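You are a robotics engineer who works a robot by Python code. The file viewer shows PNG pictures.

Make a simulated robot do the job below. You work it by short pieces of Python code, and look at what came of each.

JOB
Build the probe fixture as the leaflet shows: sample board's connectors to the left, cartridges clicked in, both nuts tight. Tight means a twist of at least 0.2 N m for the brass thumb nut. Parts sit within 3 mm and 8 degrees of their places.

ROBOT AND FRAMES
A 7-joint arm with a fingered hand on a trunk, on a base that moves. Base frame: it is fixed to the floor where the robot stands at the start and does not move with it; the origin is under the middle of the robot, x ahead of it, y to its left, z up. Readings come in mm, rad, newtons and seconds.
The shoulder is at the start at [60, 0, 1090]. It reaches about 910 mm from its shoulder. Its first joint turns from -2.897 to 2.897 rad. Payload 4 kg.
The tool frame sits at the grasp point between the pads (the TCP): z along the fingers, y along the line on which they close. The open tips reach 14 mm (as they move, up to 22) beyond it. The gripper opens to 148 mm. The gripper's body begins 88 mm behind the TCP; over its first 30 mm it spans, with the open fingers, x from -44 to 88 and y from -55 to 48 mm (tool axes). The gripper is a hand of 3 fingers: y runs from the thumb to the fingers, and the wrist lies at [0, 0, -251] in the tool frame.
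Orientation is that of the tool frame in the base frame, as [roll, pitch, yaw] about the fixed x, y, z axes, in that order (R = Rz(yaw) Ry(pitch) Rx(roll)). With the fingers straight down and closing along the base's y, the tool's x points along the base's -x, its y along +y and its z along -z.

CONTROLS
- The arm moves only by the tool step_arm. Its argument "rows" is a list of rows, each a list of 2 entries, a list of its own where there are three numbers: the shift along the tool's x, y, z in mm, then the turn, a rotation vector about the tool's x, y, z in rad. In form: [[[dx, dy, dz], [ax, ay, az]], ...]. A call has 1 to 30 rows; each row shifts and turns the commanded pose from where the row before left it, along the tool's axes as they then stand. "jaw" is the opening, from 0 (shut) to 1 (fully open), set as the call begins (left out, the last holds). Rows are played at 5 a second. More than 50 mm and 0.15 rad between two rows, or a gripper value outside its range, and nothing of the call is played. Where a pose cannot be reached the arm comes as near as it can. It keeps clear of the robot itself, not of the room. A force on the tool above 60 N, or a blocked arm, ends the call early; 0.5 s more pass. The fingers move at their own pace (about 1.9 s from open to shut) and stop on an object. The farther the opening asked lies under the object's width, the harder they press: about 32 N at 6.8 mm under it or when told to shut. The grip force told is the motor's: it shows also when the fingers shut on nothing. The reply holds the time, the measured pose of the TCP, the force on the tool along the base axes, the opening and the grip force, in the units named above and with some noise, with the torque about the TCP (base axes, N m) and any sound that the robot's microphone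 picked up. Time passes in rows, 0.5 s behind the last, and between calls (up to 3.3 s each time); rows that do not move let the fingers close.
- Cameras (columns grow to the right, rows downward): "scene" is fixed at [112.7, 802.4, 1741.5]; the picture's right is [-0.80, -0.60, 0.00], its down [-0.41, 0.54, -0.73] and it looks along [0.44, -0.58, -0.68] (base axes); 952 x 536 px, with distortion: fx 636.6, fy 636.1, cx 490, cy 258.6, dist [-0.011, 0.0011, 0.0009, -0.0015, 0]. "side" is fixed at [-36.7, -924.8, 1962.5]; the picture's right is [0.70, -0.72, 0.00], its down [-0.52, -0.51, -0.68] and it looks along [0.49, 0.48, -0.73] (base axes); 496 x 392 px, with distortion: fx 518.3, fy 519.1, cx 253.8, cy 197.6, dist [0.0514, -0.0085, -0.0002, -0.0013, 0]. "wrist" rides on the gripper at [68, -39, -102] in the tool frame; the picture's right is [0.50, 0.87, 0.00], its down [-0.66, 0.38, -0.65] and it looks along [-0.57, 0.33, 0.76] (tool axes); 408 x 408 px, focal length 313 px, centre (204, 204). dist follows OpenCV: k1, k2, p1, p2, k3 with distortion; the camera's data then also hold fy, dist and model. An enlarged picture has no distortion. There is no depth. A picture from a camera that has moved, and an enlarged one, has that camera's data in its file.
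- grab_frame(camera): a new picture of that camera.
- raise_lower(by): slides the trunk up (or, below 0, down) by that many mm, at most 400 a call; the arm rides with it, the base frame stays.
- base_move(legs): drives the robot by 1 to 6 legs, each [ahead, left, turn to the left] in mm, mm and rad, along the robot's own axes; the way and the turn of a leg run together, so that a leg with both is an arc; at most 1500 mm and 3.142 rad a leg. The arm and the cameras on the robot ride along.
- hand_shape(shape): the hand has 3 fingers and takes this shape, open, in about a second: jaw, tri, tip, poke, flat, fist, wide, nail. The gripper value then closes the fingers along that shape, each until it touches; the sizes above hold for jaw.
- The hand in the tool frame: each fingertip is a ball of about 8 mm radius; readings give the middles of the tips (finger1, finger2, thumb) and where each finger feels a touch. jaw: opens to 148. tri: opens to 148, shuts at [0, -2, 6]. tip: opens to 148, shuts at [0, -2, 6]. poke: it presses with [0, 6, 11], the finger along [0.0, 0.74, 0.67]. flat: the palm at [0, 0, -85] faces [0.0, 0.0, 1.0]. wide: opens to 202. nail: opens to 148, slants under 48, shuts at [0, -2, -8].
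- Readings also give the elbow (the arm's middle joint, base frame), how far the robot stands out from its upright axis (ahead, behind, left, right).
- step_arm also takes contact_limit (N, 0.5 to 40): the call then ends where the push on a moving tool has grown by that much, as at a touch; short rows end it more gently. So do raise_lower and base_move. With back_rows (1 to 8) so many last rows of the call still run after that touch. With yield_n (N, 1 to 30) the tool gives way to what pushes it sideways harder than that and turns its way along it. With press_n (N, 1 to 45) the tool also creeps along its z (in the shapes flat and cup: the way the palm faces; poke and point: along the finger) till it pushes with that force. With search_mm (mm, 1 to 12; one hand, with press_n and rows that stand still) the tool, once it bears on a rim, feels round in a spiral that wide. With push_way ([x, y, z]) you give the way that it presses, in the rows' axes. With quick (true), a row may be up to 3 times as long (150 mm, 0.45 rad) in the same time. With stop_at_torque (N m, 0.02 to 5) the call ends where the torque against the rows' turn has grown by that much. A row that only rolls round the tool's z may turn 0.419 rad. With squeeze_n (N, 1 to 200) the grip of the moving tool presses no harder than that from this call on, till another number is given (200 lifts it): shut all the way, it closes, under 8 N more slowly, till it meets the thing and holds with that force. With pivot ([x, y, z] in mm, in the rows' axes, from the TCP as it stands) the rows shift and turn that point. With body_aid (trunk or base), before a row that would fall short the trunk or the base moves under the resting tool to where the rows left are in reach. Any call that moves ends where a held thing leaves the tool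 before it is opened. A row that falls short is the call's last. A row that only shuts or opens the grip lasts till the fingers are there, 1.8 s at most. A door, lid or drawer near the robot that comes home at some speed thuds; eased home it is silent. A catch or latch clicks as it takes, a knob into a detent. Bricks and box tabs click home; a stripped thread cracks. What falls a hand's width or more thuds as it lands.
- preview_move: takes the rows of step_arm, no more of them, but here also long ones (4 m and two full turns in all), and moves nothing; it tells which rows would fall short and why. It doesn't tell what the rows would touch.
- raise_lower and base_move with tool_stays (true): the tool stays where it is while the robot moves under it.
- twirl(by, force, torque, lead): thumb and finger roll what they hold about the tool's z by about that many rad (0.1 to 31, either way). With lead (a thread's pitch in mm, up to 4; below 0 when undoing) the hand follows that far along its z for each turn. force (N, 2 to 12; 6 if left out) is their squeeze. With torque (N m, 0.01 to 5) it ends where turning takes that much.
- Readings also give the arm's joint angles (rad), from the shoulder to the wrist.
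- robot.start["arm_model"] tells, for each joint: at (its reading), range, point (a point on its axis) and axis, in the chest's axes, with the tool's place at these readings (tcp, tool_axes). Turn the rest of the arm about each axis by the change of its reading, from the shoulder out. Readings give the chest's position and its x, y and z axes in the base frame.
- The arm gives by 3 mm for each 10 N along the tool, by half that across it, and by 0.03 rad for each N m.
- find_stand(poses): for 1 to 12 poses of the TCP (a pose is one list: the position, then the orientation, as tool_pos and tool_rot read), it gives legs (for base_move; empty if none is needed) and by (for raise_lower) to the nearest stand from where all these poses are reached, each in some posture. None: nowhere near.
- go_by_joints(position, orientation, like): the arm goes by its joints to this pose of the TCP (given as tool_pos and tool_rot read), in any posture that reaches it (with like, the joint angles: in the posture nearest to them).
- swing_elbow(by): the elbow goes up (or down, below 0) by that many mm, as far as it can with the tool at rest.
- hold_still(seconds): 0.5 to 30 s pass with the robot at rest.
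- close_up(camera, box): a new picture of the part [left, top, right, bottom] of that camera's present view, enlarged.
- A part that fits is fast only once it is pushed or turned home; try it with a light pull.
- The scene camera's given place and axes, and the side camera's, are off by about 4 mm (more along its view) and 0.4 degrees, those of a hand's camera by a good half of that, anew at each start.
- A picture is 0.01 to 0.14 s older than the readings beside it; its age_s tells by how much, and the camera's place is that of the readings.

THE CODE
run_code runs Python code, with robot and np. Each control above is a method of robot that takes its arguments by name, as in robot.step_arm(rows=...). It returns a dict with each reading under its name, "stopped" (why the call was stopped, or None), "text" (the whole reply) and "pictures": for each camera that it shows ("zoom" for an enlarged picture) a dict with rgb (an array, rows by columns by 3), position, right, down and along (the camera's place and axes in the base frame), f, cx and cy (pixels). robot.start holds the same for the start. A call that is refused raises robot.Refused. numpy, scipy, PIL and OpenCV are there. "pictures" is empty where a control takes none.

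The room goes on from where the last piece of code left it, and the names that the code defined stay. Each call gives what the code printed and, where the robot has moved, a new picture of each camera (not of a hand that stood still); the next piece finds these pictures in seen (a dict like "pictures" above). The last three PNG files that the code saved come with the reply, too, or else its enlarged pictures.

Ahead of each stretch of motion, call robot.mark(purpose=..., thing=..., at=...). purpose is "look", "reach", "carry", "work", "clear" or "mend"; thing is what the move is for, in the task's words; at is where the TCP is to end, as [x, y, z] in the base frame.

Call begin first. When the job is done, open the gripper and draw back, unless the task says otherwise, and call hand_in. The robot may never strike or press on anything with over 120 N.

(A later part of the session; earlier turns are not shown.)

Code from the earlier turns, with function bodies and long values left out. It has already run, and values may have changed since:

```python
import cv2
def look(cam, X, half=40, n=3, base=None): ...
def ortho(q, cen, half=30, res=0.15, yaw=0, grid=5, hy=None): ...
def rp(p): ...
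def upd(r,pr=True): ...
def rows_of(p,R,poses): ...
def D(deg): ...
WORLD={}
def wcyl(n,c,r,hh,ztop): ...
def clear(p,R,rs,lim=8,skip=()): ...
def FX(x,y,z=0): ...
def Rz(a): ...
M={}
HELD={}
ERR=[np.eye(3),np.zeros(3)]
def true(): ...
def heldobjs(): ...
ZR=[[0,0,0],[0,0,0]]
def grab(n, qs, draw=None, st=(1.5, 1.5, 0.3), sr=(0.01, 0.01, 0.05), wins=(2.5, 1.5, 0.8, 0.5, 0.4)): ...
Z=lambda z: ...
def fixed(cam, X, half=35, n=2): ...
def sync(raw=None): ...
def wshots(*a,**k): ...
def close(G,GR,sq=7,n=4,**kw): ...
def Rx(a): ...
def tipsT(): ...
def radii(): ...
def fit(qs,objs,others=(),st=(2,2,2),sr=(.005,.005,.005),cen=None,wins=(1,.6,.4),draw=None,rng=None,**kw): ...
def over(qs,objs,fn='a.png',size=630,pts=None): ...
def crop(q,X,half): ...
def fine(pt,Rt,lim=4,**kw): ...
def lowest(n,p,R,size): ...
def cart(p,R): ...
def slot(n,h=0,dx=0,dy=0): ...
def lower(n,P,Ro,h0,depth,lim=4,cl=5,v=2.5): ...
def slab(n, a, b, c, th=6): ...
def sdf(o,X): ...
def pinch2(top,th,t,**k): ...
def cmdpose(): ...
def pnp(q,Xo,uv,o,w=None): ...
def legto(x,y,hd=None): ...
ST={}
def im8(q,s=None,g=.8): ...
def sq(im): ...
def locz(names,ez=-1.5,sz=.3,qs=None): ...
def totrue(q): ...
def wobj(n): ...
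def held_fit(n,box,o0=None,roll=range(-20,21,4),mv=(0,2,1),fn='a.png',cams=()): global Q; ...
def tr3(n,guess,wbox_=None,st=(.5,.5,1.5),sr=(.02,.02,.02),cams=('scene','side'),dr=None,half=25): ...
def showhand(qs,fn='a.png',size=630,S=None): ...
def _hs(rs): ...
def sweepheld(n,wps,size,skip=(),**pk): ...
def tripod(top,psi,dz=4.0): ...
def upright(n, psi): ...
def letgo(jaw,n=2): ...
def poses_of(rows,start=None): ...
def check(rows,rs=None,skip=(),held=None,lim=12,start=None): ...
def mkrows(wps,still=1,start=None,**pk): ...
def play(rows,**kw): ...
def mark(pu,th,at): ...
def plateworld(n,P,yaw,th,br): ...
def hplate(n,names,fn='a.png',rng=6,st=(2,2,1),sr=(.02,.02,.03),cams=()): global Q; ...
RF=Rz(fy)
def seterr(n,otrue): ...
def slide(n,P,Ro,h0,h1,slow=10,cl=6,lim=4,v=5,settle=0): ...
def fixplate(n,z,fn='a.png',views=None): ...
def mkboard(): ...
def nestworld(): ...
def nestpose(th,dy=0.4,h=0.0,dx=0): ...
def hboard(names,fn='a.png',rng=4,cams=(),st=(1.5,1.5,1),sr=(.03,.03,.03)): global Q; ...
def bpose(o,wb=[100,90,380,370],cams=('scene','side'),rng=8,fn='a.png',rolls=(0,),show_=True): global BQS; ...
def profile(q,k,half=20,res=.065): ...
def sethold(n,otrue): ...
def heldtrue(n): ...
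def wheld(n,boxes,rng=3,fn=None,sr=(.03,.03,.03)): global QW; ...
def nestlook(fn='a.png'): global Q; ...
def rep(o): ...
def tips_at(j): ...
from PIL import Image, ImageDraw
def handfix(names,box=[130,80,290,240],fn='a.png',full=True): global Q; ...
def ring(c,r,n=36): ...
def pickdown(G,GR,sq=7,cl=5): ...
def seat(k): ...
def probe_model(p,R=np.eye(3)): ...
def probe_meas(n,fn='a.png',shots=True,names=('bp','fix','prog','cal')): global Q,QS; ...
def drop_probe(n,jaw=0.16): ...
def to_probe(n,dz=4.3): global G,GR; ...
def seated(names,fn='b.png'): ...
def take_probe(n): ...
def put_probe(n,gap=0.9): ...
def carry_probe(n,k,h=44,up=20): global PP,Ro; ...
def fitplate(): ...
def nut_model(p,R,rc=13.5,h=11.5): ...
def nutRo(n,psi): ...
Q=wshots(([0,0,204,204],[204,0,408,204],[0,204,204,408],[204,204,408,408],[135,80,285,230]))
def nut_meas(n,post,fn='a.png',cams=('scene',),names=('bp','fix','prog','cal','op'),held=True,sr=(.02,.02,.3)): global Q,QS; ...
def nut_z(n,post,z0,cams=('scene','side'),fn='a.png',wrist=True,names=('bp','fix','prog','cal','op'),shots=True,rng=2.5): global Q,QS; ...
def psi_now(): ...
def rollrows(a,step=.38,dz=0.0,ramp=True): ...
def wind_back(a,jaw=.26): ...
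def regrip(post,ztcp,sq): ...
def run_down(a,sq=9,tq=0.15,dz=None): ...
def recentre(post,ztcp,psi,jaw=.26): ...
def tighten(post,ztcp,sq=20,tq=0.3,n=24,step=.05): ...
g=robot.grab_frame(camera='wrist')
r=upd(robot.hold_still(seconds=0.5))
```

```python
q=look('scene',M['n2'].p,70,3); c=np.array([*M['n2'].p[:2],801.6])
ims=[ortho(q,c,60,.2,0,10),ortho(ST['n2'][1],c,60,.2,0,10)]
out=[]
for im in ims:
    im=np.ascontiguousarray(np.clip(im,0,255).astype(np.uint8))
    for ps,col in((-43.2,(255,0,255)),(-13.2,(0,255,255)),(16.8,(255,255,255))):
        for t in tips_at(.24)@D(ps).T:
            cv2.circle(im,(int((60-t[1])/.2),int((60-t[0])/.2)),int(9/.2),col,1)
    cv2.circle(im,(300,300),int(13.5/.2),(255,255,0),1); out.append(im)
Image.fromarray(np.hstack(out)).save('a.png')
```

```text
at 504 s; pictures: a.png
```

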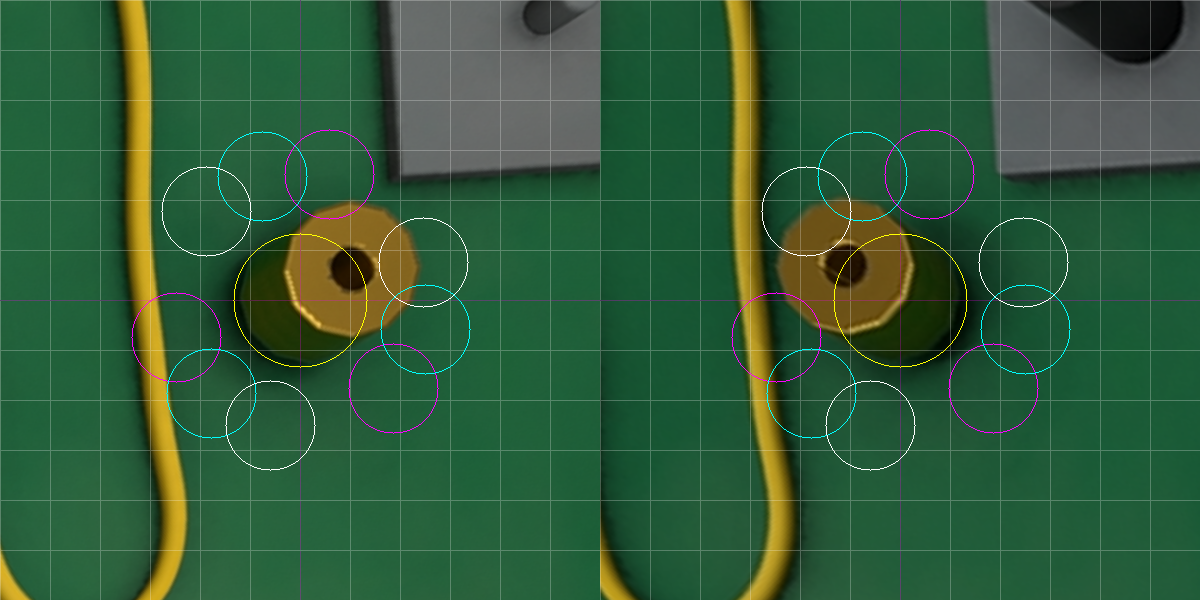

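```python
mark('clear','brass nut',true()[0]+Z(30))
letgo(0.24,1)
HELD.pop('n1'); M['n1']=nut_model(FX(0,85,79.3),Rz(np.radians(22.2))); wcyl('n1',FX(0,85,79.3),13.6,16,FX(0,85,79.3)[2])
sync(); p,R=true()
PSN=16.8; G,GR=tripod(M['n2'].p,PSN,3.2)
wps=[(np.array([p[0],p[1],940.]),D(-145)),(np.array([592,-70,935.]),D(-80)),(np.array([570,35,900.]),D(-10)),(G+Z(45),GR),(G+Z(17),GR)]
rows=mkrows(wps,still=1,blend=14,wmax=.145); ok,c=check(rows,skip=('bp',))
assert ok and c>1.5
mark('reach','brass nut',G); r=play(rows)
def nutfix(n,box,st=(2,2,2)):
    global Q
    Q=wshots((box,))
    o=M[n].moved(M[n].p-ERR[1],M[n].R)
    Rd,t=fit([Q[-1]],[o],[],st=st,sr=(.003,.003,.03),wins=(2,1.5,.8,.5,.4)); o2=o.moved(Rd@o.p+t,Rd@o.R); ERR[1]=M[n].p-o2.p
    print(ERR[1],true()[0]-G,np.degrees(rp(o2.R)))
    q2=crop(look('scene',M[n].p,40,3),M[n].p+Z(4),50); q2['pr']=true(); q2['rs']=radii(); showhand([q2],'b.png'); over([Q[-1]],[o2],'a.png',630)
ERR[0]=np.eye(3); ERR[1]=np.array([1.,.5,-1.2]); nutfix('n2',[135,80,285,230])
```

```text
t 505.4 stop None pos [610.0, -165.6, 909.6] rot [-3.137, 0.006, 0.354] F [0.2, 0.3, -0.5] T [-0.03, 0.04, -0.04] w 36.1 g 0.1
    {'mean force': [-0.01, -0.98, 0.18], 'fingertips': [[22.2, 12.4, 6.1], [-22.0, 11.9, 6.5], [-0.1, -25.1, 6.0]], 'joint angles': [-2.08, -0.529, -2.119, 2.194, -0.654, 0.773, 2.066], "joints allow a turn about the tool's z of": [1.222, -5.585]}
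 (pose moved since reply by [1.15 1.02 1.63] )
26 rows; hand {'n1': (3.6, 'th'), 'n2': (8.9, 'f2')} held {} 
t 510.7 stop None pos [566.4, 51.4, 833.2] rot [3.14, -0.008, -2.85] F [0.0, -0.1, 0.3] T [0.01, -0.02, -0.02] w 36.1 g 0.1
    {'fingertips': [[23.7, 13.7, 5.4], [-22.0, 11.9, 6.5], [-0.1, -25.1, 6.0]], 'joint angles': [-2.601, -1.18, -1.894, 1.948, -1.29, 1.145, -0.131], "joints allow a turn about the tool's z of": [3.316, -2.793]}
 (pose moved since reply by [ 0.61 -0.71  1.73] )
 coarse [ 0.57 -0.57  0.57] 4.14 fit dt [-0.36 -0.17  0.64] dr(deg) [ 0.05 -0.06 -0.19] sd [0.12 0.13 0.29] [0.16 0.16 1.01] [(72, 72)]
[ 0.79  1.24 -2.41] [ 2.96  1.57 15.2 ] [ 0.06 -0.09  1.58]
at 511 s; pictures: scene, wrist, side, b.png, a.png
```

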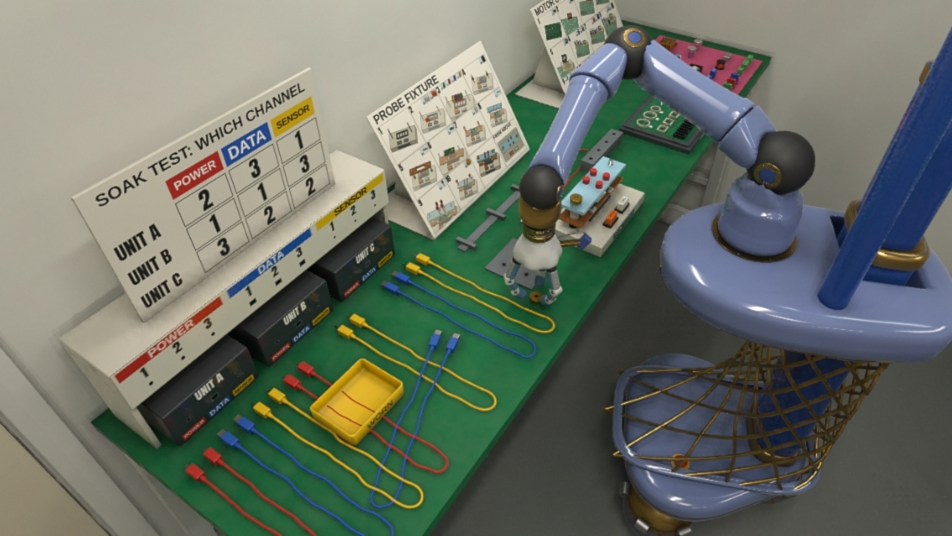

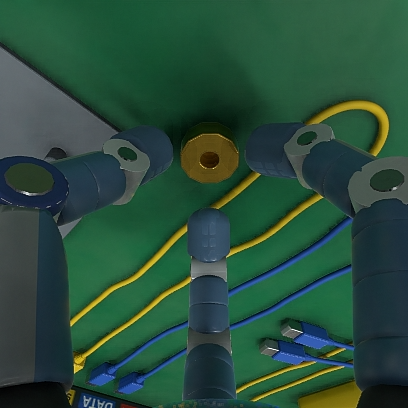

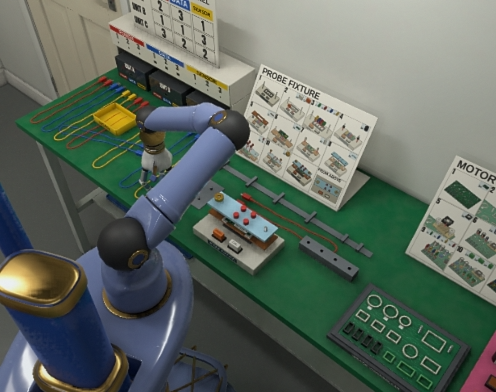

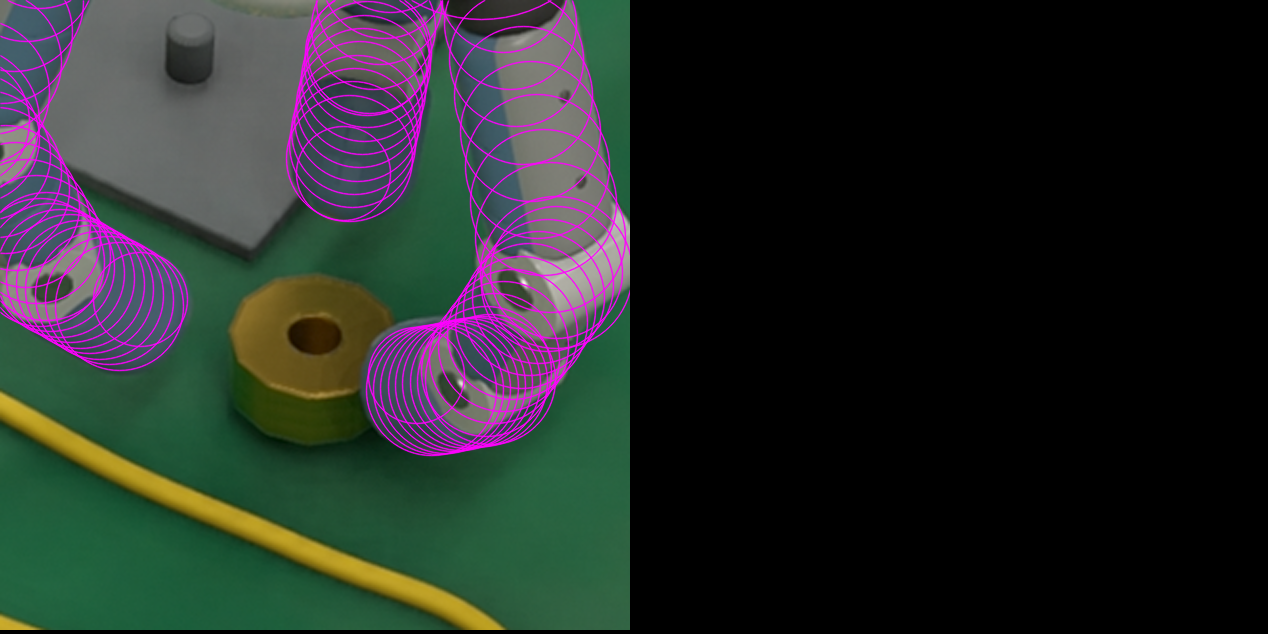

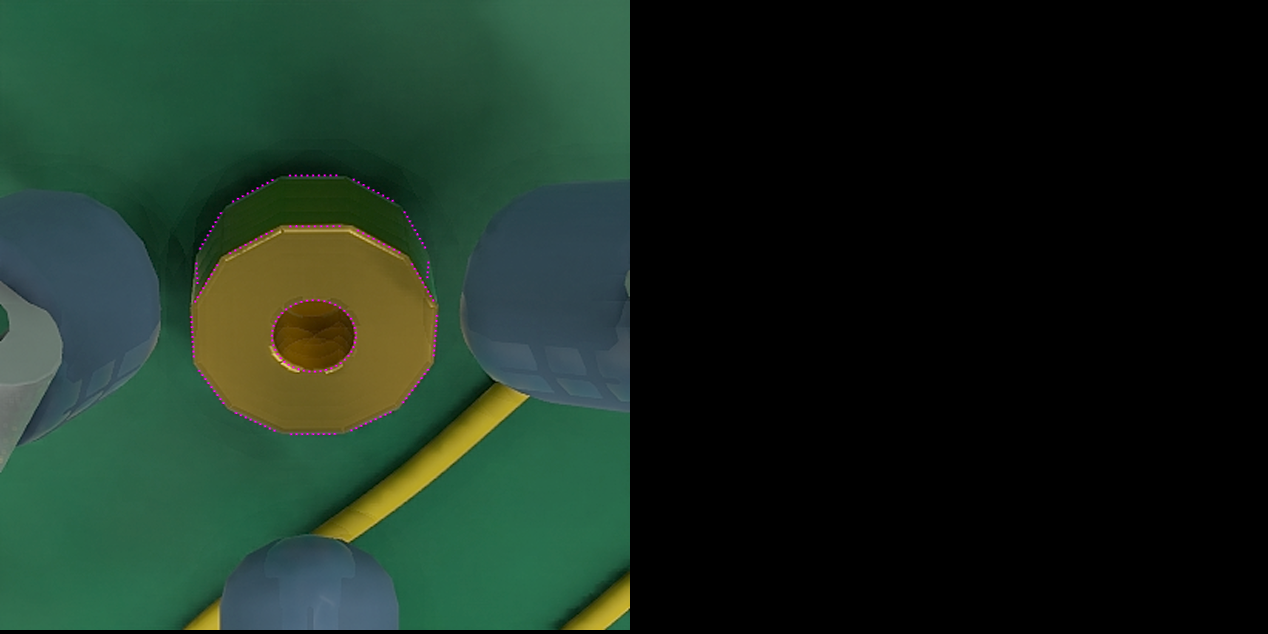

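```python
p,R=true(); h=p[2]-G[2]
r=upd(robot.step_arm(rows=rows_of(p,R,[(G+Z(h*.75),GR),(G+Z(h*.4),GR),(G+Z(h*.12),GR),(G,GR)]),contact_limit=3))
nutfix('n2',[135,100,285,250],st=(2,2,1))
```

```text
t 511.9 stop None pos [563.2, 48.7, 819.1] rot [-3.14, -0.001, -2.853] F [0.4, -0.4, 1.3] T [0.01, -0.03, 0.02] w 36.1 g 0.0
    {'fingertips': [[23.7, 13.7, 5.4], [-22.0, 11.9, 6.5], [-0.1, -25.1, 6.0]], 'joint angles': [-2.613, -1.194, -1.927, 1.965, -1.33, 1.117, -0.098], "joints allow a turn about the tool's z of": [3.316, -2.967]}
 (pose moved since reply by [-1.66 -0.51 -0.15] )
 coarse [-1.14  0.57 -2.29] 4.12 fit dt [-0.58 -0.7   1.18] dr(deg) [ 0.06 -0.08 -0.02] sd [0.13 0.14 0.25] [0.16 0.16 1.04] [(73, 73)]
[ 2.51  1.36 -1.3 ] [-0.79 -0.81  0.33] [ 0.06 -0.1   1.75]
at 512 s; pictures: scene, wrist, side, b.png, a.png
```

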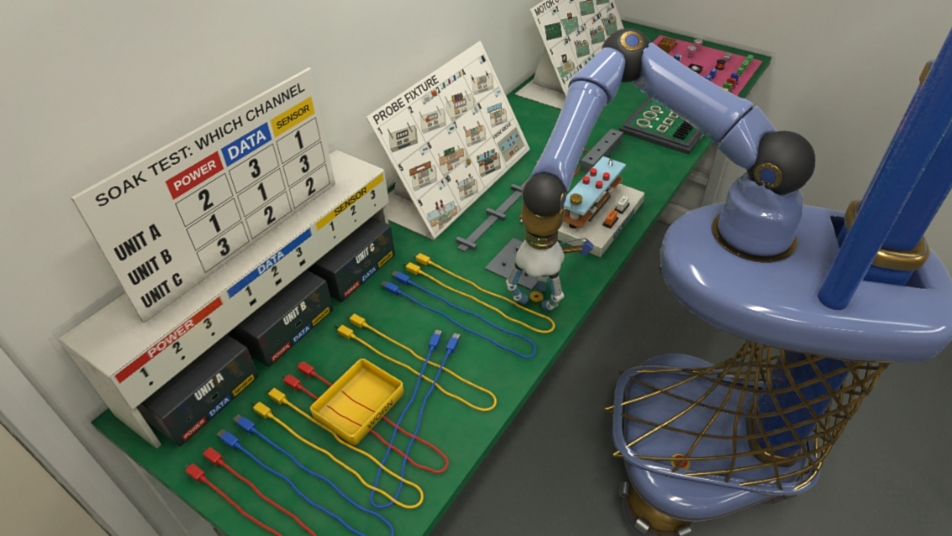

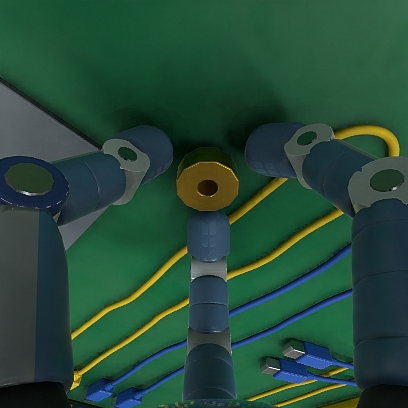

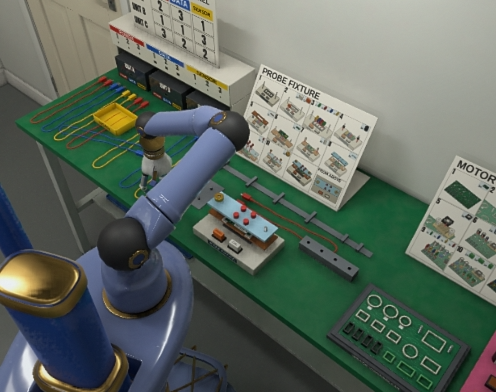

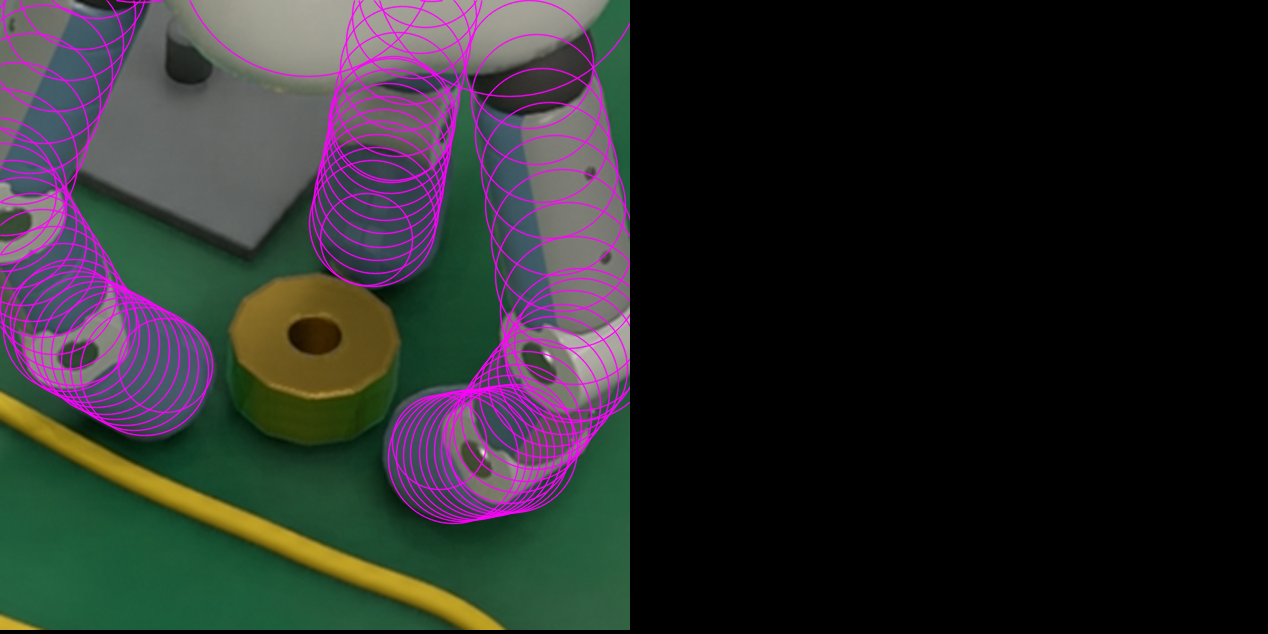

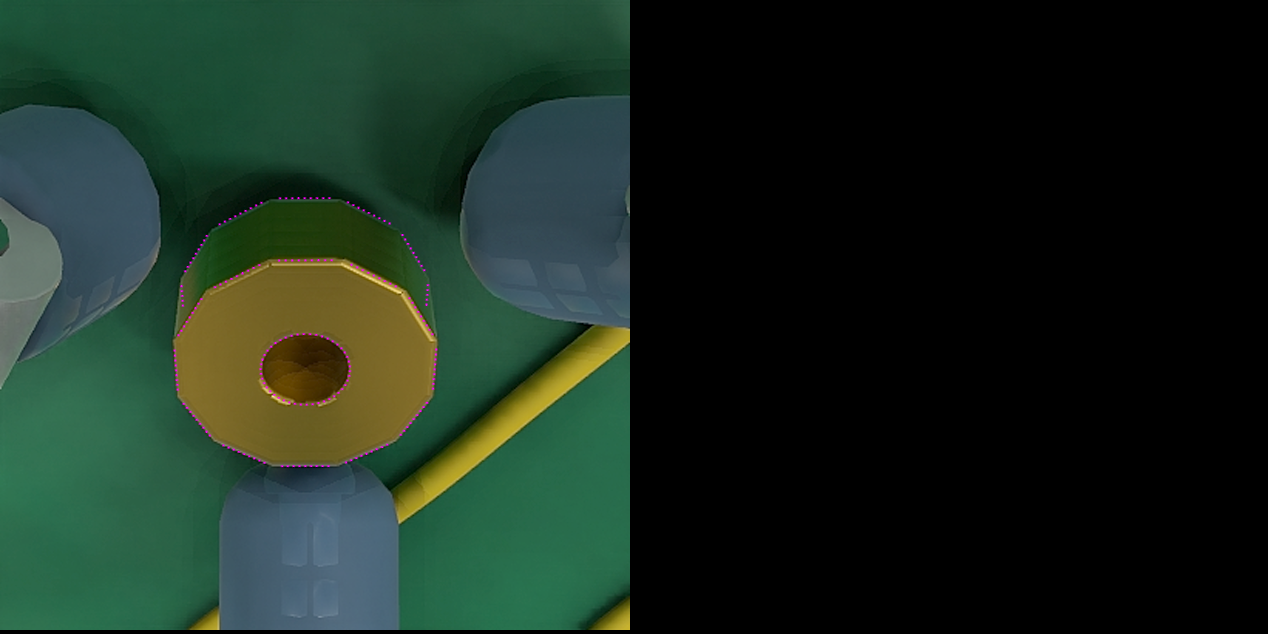

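```python
r=close(G-Z(.3),GR,sq=7,n=4)
Q=wshots(([135,100,285,250],)); sethold('n2',M['n2']); dr={}
grab('n2',[Q[-1]],dr,st=(1.5,1.5,1),sr=(.02,.02,.08),wins=(1.5,1,.6,.4,.3))
q2=crop(fixed('scene',M['n2'].p,40,3),M['n2'].p-ERR[1],35)
over([Q[-1],q2],[heldobjs()['n2']],'a.png',630)
t,Rr=HELD['n2']; print((tipsT()-t)@Rr)
WORLD.pop('n2',None)
Rt=D(115); bot=t-15*Rr[:,2]; pt=FX(0,-85,78+5)-Rt@bot; p,R=true()
wps=[(p+Z(25),R),(np.array([570,-40,pt[2]+14]),D(40)),(pt+Z(14)+np.array([-6,18,0]),Rt),(pt,Rt)]
rows=mkrows(wps,still=1,blend=18,wmax=.145); ok,c=check(rows,held=('n2',(26,26,15)),skip=('table',),lim=20)
```

```text
t 513.1 stop None pos [562.2, 49.3, 818.1] rot [-3.14, 0.0, -2.844] F [-0.3, 0.1, 0.4] T [0.0, 0.01, -0.02] w 20.4 g 5.0
    {'mean force': [0.11, -0.1, 0.32], 'fingertips': [[16.1, 9.9, 5.4], [-17.2, 10.0, 5.6], [-0.2, -18.0, 5.8]], 'touch': [[10.9, 5.7, 6.0], [-11.8, 6.9, 5.7], [-0.1, -12.2, 5.5]], 'joint angles': [-2.615, -1.196, -1.927, 1.962, -1.33, 1.119, -0.108], "joints allow a turn about the tool's z of": [3.316, -2.793]}
 (pose moved since reply by [1.83 1.03 1.14] )
 coarse [1.61 1.61 0.54] 4.18 fit dt [-0.11  0.02 -0.04] dr(deg) [ 0.53 -0.81 -1.26] sd [0.15 0.16 0.31] [0.49 0.54 1.46] [(56, 57)]
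 held n2 [0.12 0.34 2.73] [-179.49    0.7  -163.47] world [566.33  51.99 815.21] [ 0.52 -0.84  0.52]
[[-18.07   4.59  -2.5 ]
 [ 13.82  14.16  -3.17]
 [  5.48 -17.52  -2.99]]
18 rows; hand {'tray': (12.1, 'th'), 'n1': (19.4, 'th'), 'postR': (14.2, 'f1')} held {'tray': 13.9, 'n1': 17.6, 'postL': 19.2, 'postR': 5.1, 'bp': 19.3}
at 513 s; pictures: scene, wrist, side, a.png
```

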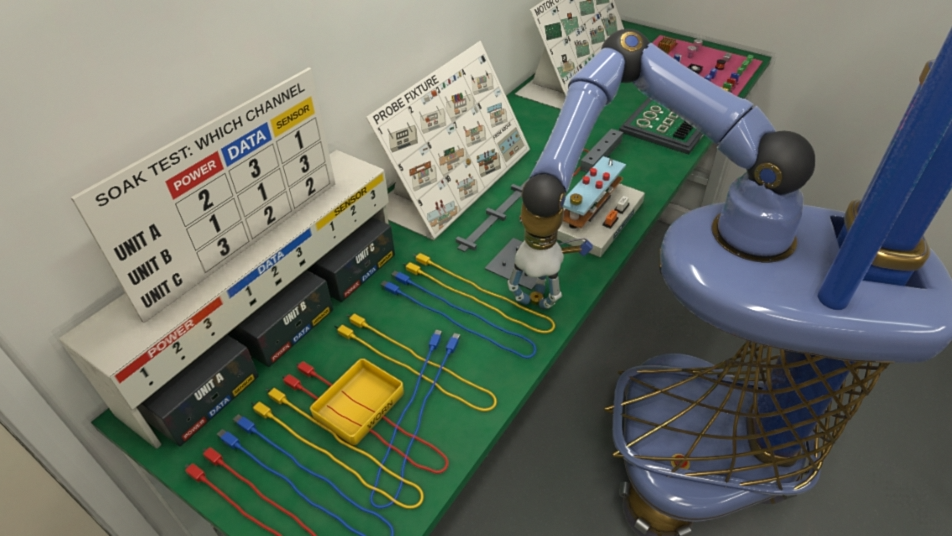

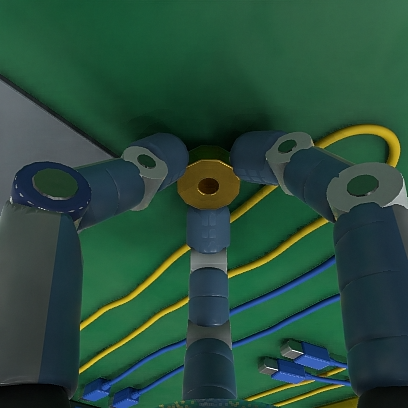

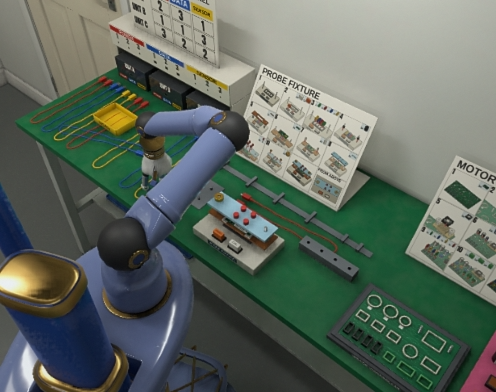

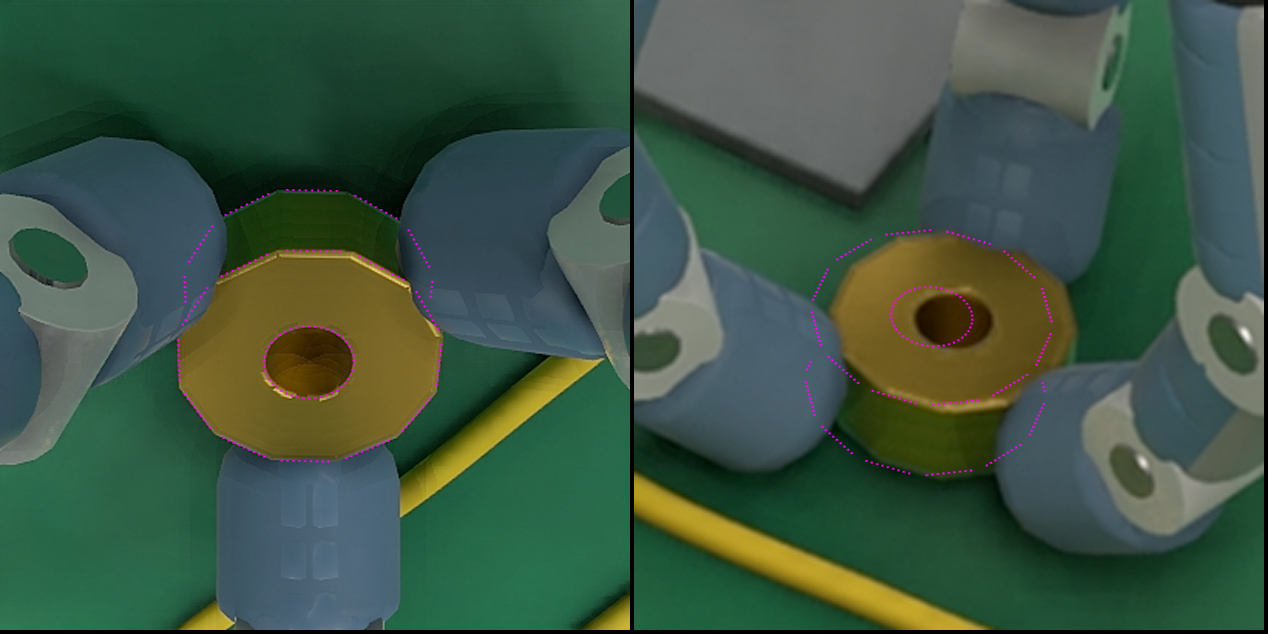

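```python
ERR[1]=M['n2'].p-ERR[0]@heldobjs()['n2'].p
p,R=true(); pt=FX(0,-85,78+6)-Rt@bot
wps=[(p+Z(25),R),(np.array([570,-40,pt[2]+14]),D(40)),(pt+Z(14)+np.array([-6,18,0]),Rt),(pt,Rt)]
rows=mkrows(wps,still=1,blend=18,wmax=.145,vmax=35); ok,c=check(rows,held=('n2',(26,26,15)),skip=('table',),lim=20); assert ok
mark('carry','brass nut',pt-Z(15))
r=play(rows,squeeze_n=8.5,jaw=0)
ot=nut_meas('n2',-85,cams=('scene','side'))
```

```text
18 rows; hand {'tray': (13.0, 'th'), 'postR': (14.8, 'f1')} held {'tray': 14.0, 'n1': 18.6, 'postR': 6.1} 
t 517.8 stop None pos [620.8, -332.9, 933.9] rot [3.139, -0.002, -1.141] F [-0.2, -0.5, -0.2] T [0.0, -0.01, 0.06] w 21.0 g 6.1
    {'fingertips': [[15.3, 9.3, 5.7], [-17.2, 10.0, 5.6], [-0.2, -18.0, 5.8]], 'touch': [[12.8, 5.6, 6.2], [-12.3, 6.7, 6.7], [1.1, -13.1, 5.4]], 'joint angles': [-1.382, -1.222, -1.482, 2.157, -1.232, 1.452, -2.728], "joints allow a turn about the tool's z of": [6.283, -0.349]}
 (pose moved since reply by [ 0.99  0.17 -0.1 ] )
 coarse [-0. -0. -0.] 3.24 fit dt [-0.04 -0.49  0.36] dr(deg) [ 0.27  0.01 -0.19] sd [0.08 0.06 0.17] [0.06 0.08 0.04] [(98, 99), (136, 137), (65, 80), (124, 124)]
 true [ 621.82 -332.24  933.43] tilt(deg) [-0.13 -0.35] yaw 114.77
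 coarse [-0.36  0.   -0.36] 2.51 fit dt [0.02 0.17 0.02] dr(deg) [ 0.05 -0.87  0.25] sd [0.07 0.06 0.09] [0.49 0.46 1.78] [(51, 55), (44, 50), (1, 57)]
 held n2 [-0.17  0.58  3.07] [ 179.65    0.62 -163.73] world [ 621.22 -332.34  930.37] [-0.17 -0.3  98.5 ]
 nut top in fixture frame [ -0.9    0.63 101.19] bottom xy [-0.86  0.71] tilt [-0.13 -0.32]
 tcp [ -0.29   0.7  104.25] tips z [98.66 98.62 98.37]
at 518 s; pictures: scene, wrist, side, a.png
```

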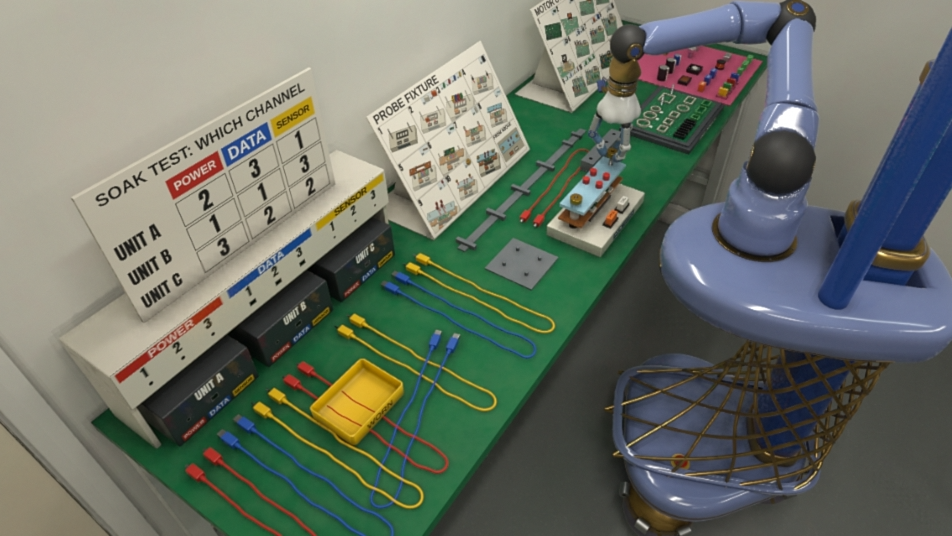

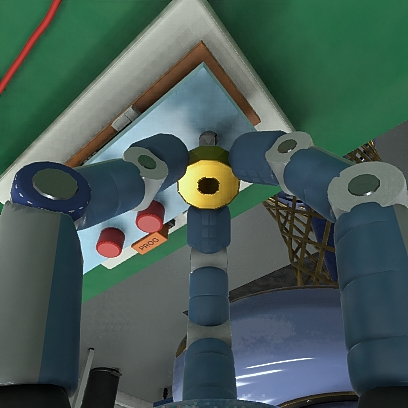

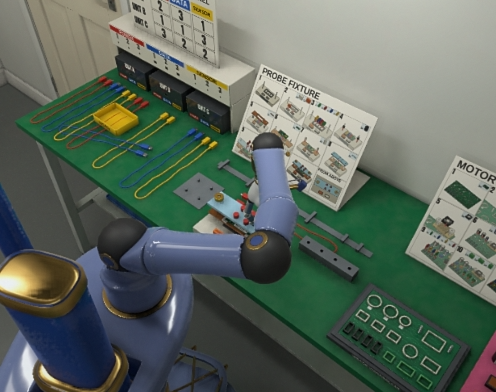

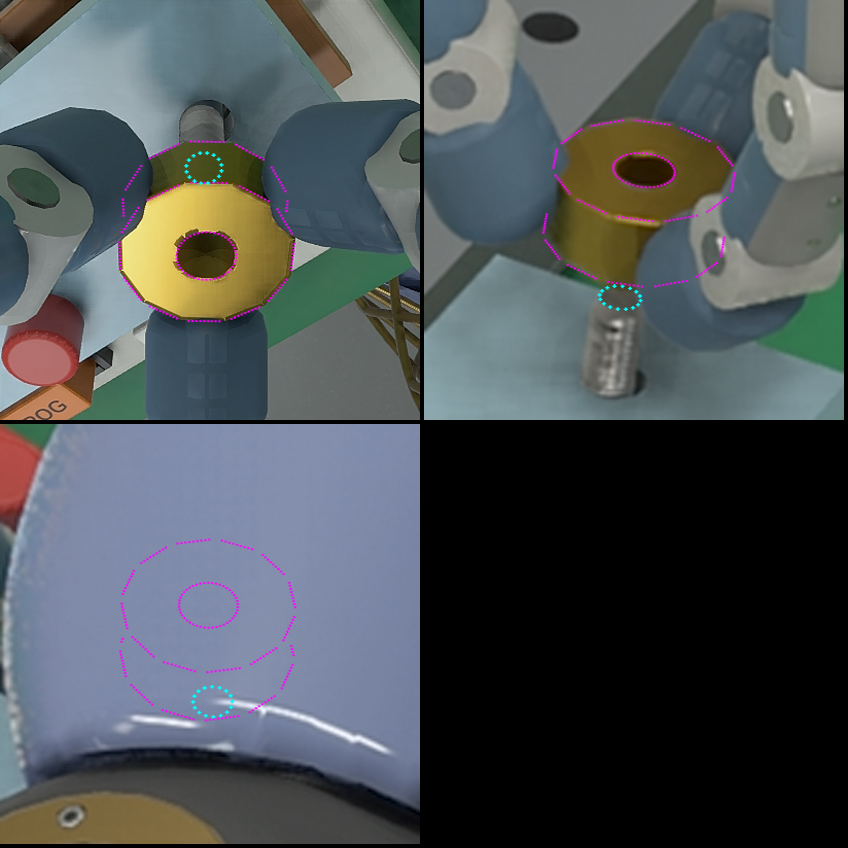

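```python
t,Rr=HELD['n2']; mid=t-8*Rr[:,2]; p,R=true(); Rt=D(115)
poses=[(FX(-0.1,-85,z-8)-Rt@mid,Rt) for z in (98,95.5,93.5,91.5,89.5,87.5,86.2,85.2,84.2,83.2,82.4)]
r=upd(robot.step_arm(rows=rows_of(p,R,poses),contact_limit=3))
ot=nut_meas('n2',-85)
```

```text
t 520.4 stop stopped in row 11: the force on the tool changed by as much as was asked; the commanded pose now lies on the row's line, as far along as the tool got pos [620.9, -333.0, 916.9] rot [3.139, 0.0, -1.133] F [0.3, 0.5, 0.7] T [0.01, 0.02, 0.06] w 21.6 g 7.3
    {'fingertips': [[15.7, 8.8, 5.0], [-16.0, 8.6, 5.9], [-0.2, -18.0, 5.8]], 'touch': [[11.7, 4.5, 5.1], [-11.7, 5.6, 5.3], [1.1, -13.1, 6.6]], 'joint angles': [-1.386, -1.178, -1.552, 2.166, -1.232, 1.37, -2.749], "joints allow a turn about the tool's z of": [6.283, -0.175], 'stopped in row 11': "the force on the tool changed by as much as was asked; the commanded pose now lies on the row's line, as far along as the tool got"}
 (pose moved since reply by [ 0.92  0.72 -0.29] )
 coarse [-0.54  0.54  0.54] 3.34 fit dt [-0.4  -0.19 -0.41] dr(deg) [ 0.25 -0.14 -0.23] sd [0.07 0.05 0.16] [0.06 0.08 0.05] [(79, 79), (109, 109), (49, 50), (85, 85)]
 true [ 622.75 -332.63  916.48] tilt(deg) [-0.19 -0.31] yaw 115.24
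 coarse [0. 0. 0.] 3.68 fit dt [ 0.19 -0.06  0.09] dr(deg) [-1.82 -0.68  1.13] sd [0.07 0.06 0.1 ] [0.51 0.43 1.68] [(54, 56), (41, 48)]
 held n2 [-0.04  0.43  2.97] [ 179.27   -1.29 -164.86] world [ 622.34 -332.79  913.51] [ -0.49   1.56 100.11]
 nut top in fixture frame [ 0.19  0.12 84.33] bottom xy [ 0.37 -0.27] tilt [-0.76  1.45]
 tcp [ 0.62  0.26 87.3 ] tips z [82.4  81.39 81.4 ]
at 520 s; pictures: scene, wrist, side, a.png
```

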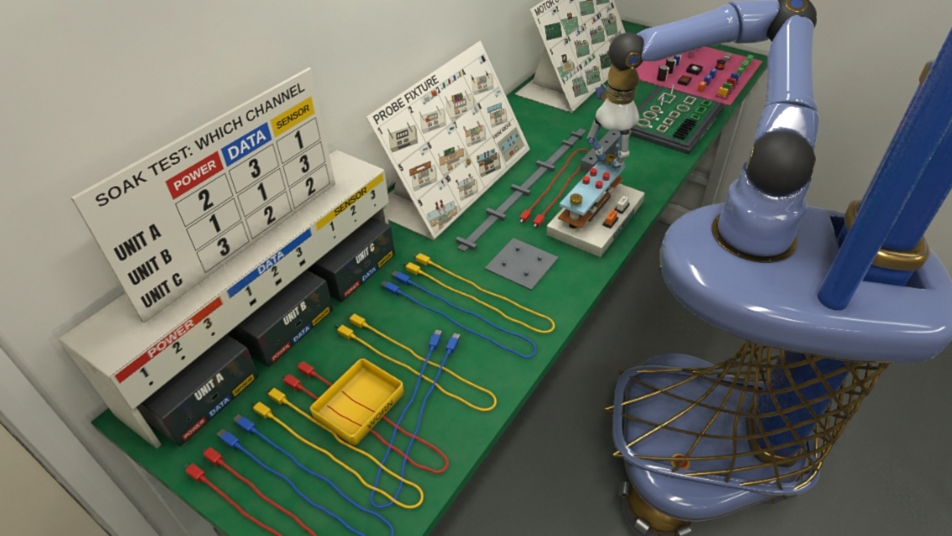

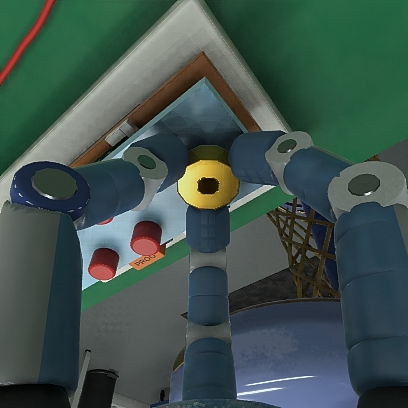

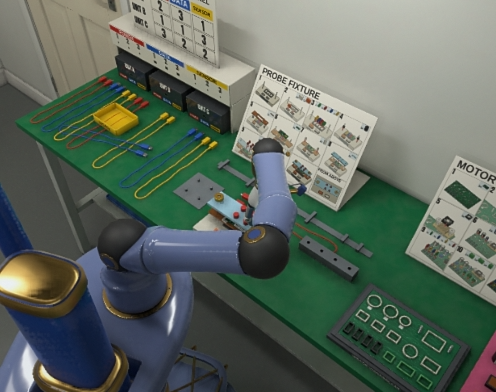

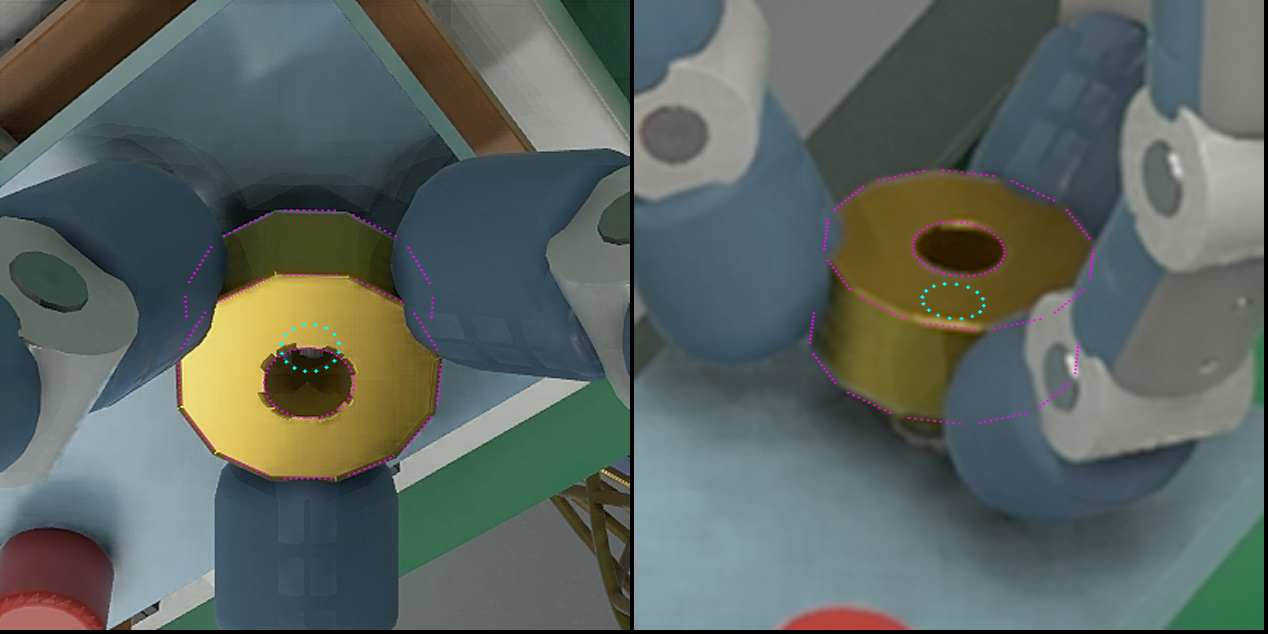

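```python
mc={}
for ps in range(0,120,10):
    for k,v in clear(FX(0,-85,81.5),D(ps),tips_at(.26),15,skip=('bp','postR')).items():
        if k not in mc or v[0]<mc[k][0]: mc[k]=v
print(mc)
mark('work','brass nut',FX(0,-85,82))
rows=[ZR]+rollrows(np.radians(330))+[ZR]
r=upd(robot.step_arm(rows=rows,press_n=2.0,stop_at_torque=0.2))
on=nut_z('n2',-85,83.4)
```

```text
{'p1': (3.3, 'f2'), 'p3': (3.5, 'f2')}
t 524.5 stop None pos [621.4, -332.8, 915.3] rot [-3.138, -0.003, -0.609] F [0.6, 2.2, 0.2] T [0.05, 0.0, 0.08] w 22.1 g 8.1
    {'fingertips': [[16.5, 8.0, 5.5], [-15.4, 8.9, 5.1], [-0.2, -18.0, 5.8]], 'touch': [[11.8, 5.9, 4.8], [-11.1, 6.1, 4.5], [0.8, -13.3, 5.6]], 'joint angles': [-1.915, -0.377, -2.501, 2.173, -0.349, 0.688, 2.283], "joints allow a turn about the tool's z of": [0.698, -5.934]}
 (pose moved since reply by [-0.76 -0.3  -0.08] )
 coarse [-1.61 -0.54 -0.  ] 3.47 fit dt [ 0.08 -0.1   0.04] dr(deg) [ 0.06 -0.04 -0.03] sd [0.07 0.07 0.15] [0.09 0.05 0.05] [(142, 143), (54, 54), (34, 34), (59, 59)]
 true [ 622.18 -332.46  915.18] tilt(deg) [ 0.1  -0.03] yaw 145.19
 fit dt [0.1  0.12 0.12] dr(deg) [ 0.07 -0.14  2.35] sd [0.06 0.05 0.07] [0.21 0.2  1.5 ] [(52, 55), (49, 51), (49, 55)]
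 nut top [ 0.1   0.12 83.02] yaw 12.353504063077704
 tcp [ 0.05  0.45 85.99] tips z [80.52 80.86 80.2 ]
at 525 s; pictures: scene, wrist, side, a.png
```

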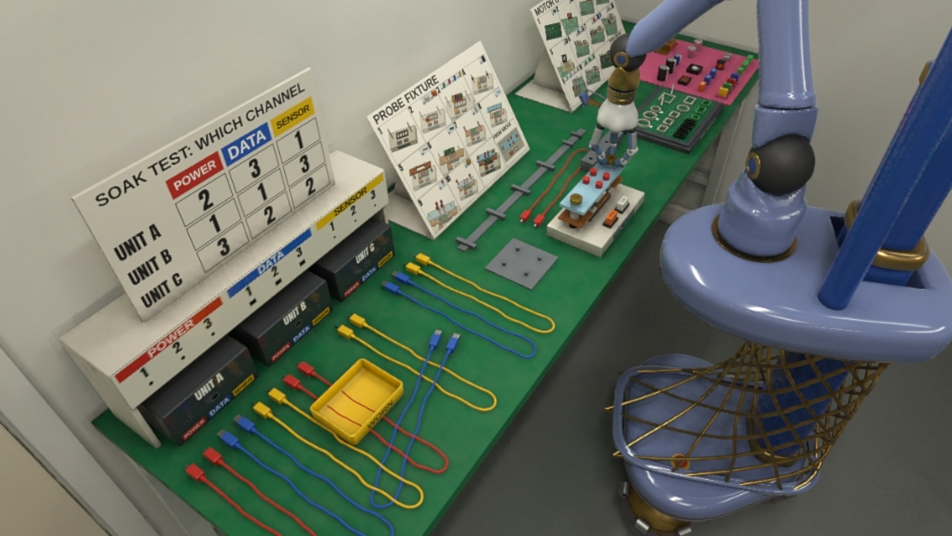

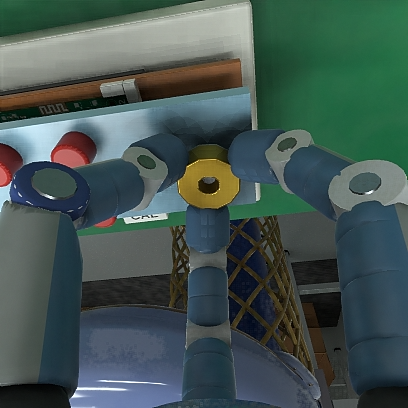

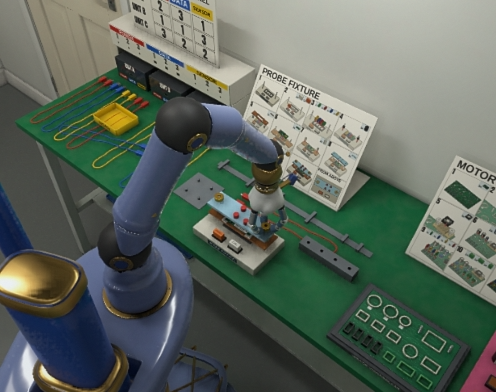

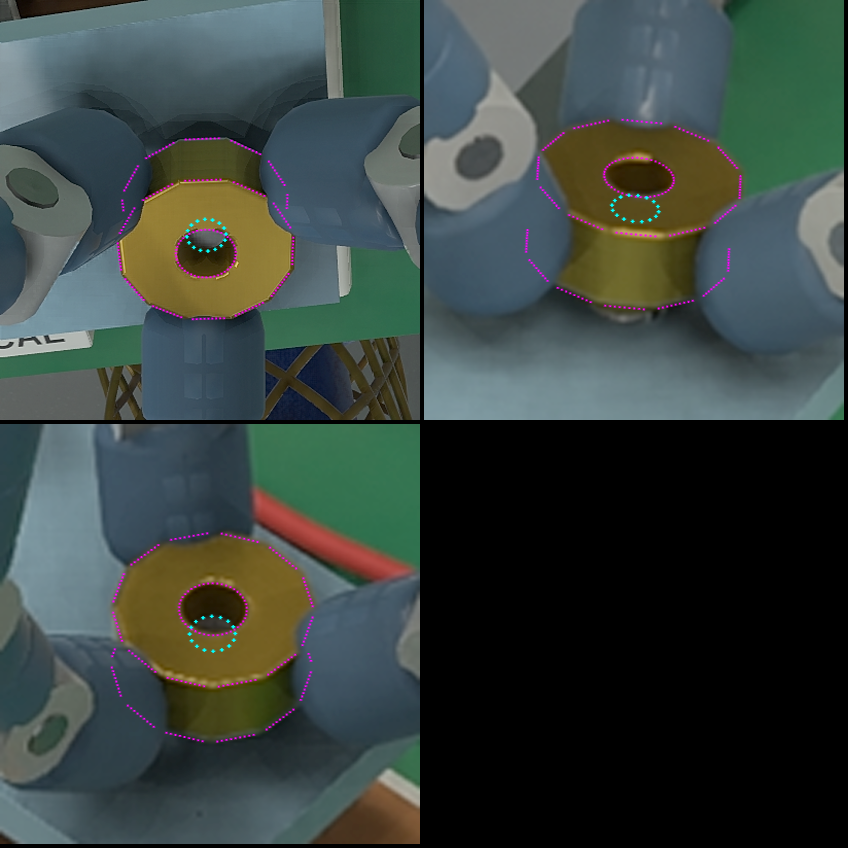

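```python
def wind_back(a,jaw=.24):
    return upd(robot.step_arm(rows=[ZR]+rollrows(-a,step=.35),jaw=jaw))
def run_down(a,sq=9,tq=0.15,dz=None):
    r=upd(robot.step_arm(rows=[ZR]*2,jaw=0,squeeze_n=sq))
    return upd(robot.step_arm(rows=rollrows(a,step=.35,dz=1.25*a/(2*np.pi) if dz is None else dz)+[ZR],stop_at_torque=tq))
A=np.radians(330)
r=wind_back(A); assert not r['stopped']
on=nut_z('n2',-85,83.0,cams=('scene',),fn='b.png')
c=(true()[0]-FX(0,-85,0))@RF; assert np.hypot(*c[:2])<2.2 and abs(c[2]-86)<1.3
r=run_down(A)
on=nut_z('n2',-85,81.9)
```

```text
t 529.6 stop None pos [621.8, -333.8, 913.9] rot [-3.141, 0.006, -1.126] F [0.3, 0.3, 0.2] T [0.01, 0.0, 0.01] w 35.9 g 0.0
    {'fingertips': [[21.4, 13.4, 5.0], [-22.2, 13.2, 5.6], [-1.2, -25.9, 6.1]], 'joint angles': [-1.384, -1.216, -1.539, 2.166, -1.251, 1.396, -2.751], "joints allow a turn about the tool's z of": [6.283, -0.175]}
 (pose moved since reply by [-0.32  0.61  0.38] )
 coarse [-0.54 -0.    0.54] 3.26 fit dt [-0.32 -0.15 -0.52] dr(deg) [ 0.37 -0.13  0.14] sd [0.09 0.05 0.17] [0.06 0.09 0.05] [(46, 46), (108, 108), (48, 48), (83, 83)]
 true [ 622.33 -333.05  914.25] tilt(deg) [-0.25  0.07] yaw 115.41
 fit dt [0.36 0.05 0.06] dr(deg) [-0.05 -0.12 -2.13] sd [0.06 0.05 0.07] [0.2  0.2  1.31] [(70, 72), (58, 66)]
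 nut top [ 0.36  0.02 83.56] yaw 12.87358537359863
 tcp [ 0.17 -0.14 85.07] tips z [80.05 79.58 78.88]
t 530.9 stop None pos [621.6, -334.0, 913.6] rot [-3.139, 0.006, -1.133] F [-0.3, 0.9, 0.2] T [0.0, -0.02, -0.01] w 21.0 g 9.2
    {'mean force': [-0.01, 0.24, 0.1], 'fingertips': [[16.6, 9.5, 6.2], [-16.0, 9.2, 6.1], [0.1, -18.2, 6.4]], 'touch': [[11.9, 7.3, 5.7], [-11.6, 6.0, 5.5], [-0.9, -13.1, 5.9]], 'joint angles': [-1.382, -1.216, -1.539, 2.168, -1.251, 1.395, -2.745], "joints allow a turn about the tool's z of": [6.283, -0.175]}
t 535.1 stop None pos [621.6, -334.6, 912.6] rot [-3.136, 0.001, -0.608] F [0.6, -1.9, -0.2] T [0.0, -0.01, 0.03] w 21.5 g 6.0
    {'fingertips': [[16.6, 9.5, 6.2], [-15.8, 9.1, 6.1], [0.1, -18.2, 6.4]], 'touch': [[11.2, 4.8, 5.8], [-11.0, 5.1, 5.5], [0.6, -13.8, 5.4]], 'joint angles': [-1.703, -0.471, -2.241, 2.171, -0.548, 0.74, 2.456], "joints allow a turn about the tool's z of": [0.698, -5.934]}
 (pose moved since reply by [-0.16  0.76  1.39] )
 coarse [-0.54 -0.54  1.07] 3.27 fit dt [-0.08  0.23 -0.04] dr(deg) [ 0.11  0.06 -0.2 ] sd [0.07 0.07 0.15] [0.09 0.05 0.05] [(144, 146), (54, 54), (33, 33), (2, 2), (60, 60)]
 true [ 622.06 -333.54  912.96] tilt(deg) [0.02 0.17] yaw 145.34
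 fit dt [0.15 0.2  0.05] dr(deg) [-0.03 -0.08  0.25] sd [0.06 0.05 0.07] [0.21 0.2  1.42] [(57, 58), (53, 53), (58, 59)]
 nut top [ 0.16  0.19 81.95] yaw 15.247332099128313
 tcp [-0.13 -0.61 83.77] tips z [77.53 77.67 77.42]
at 535 s; pictures: scene, wrist, side, b.png, a.png
```

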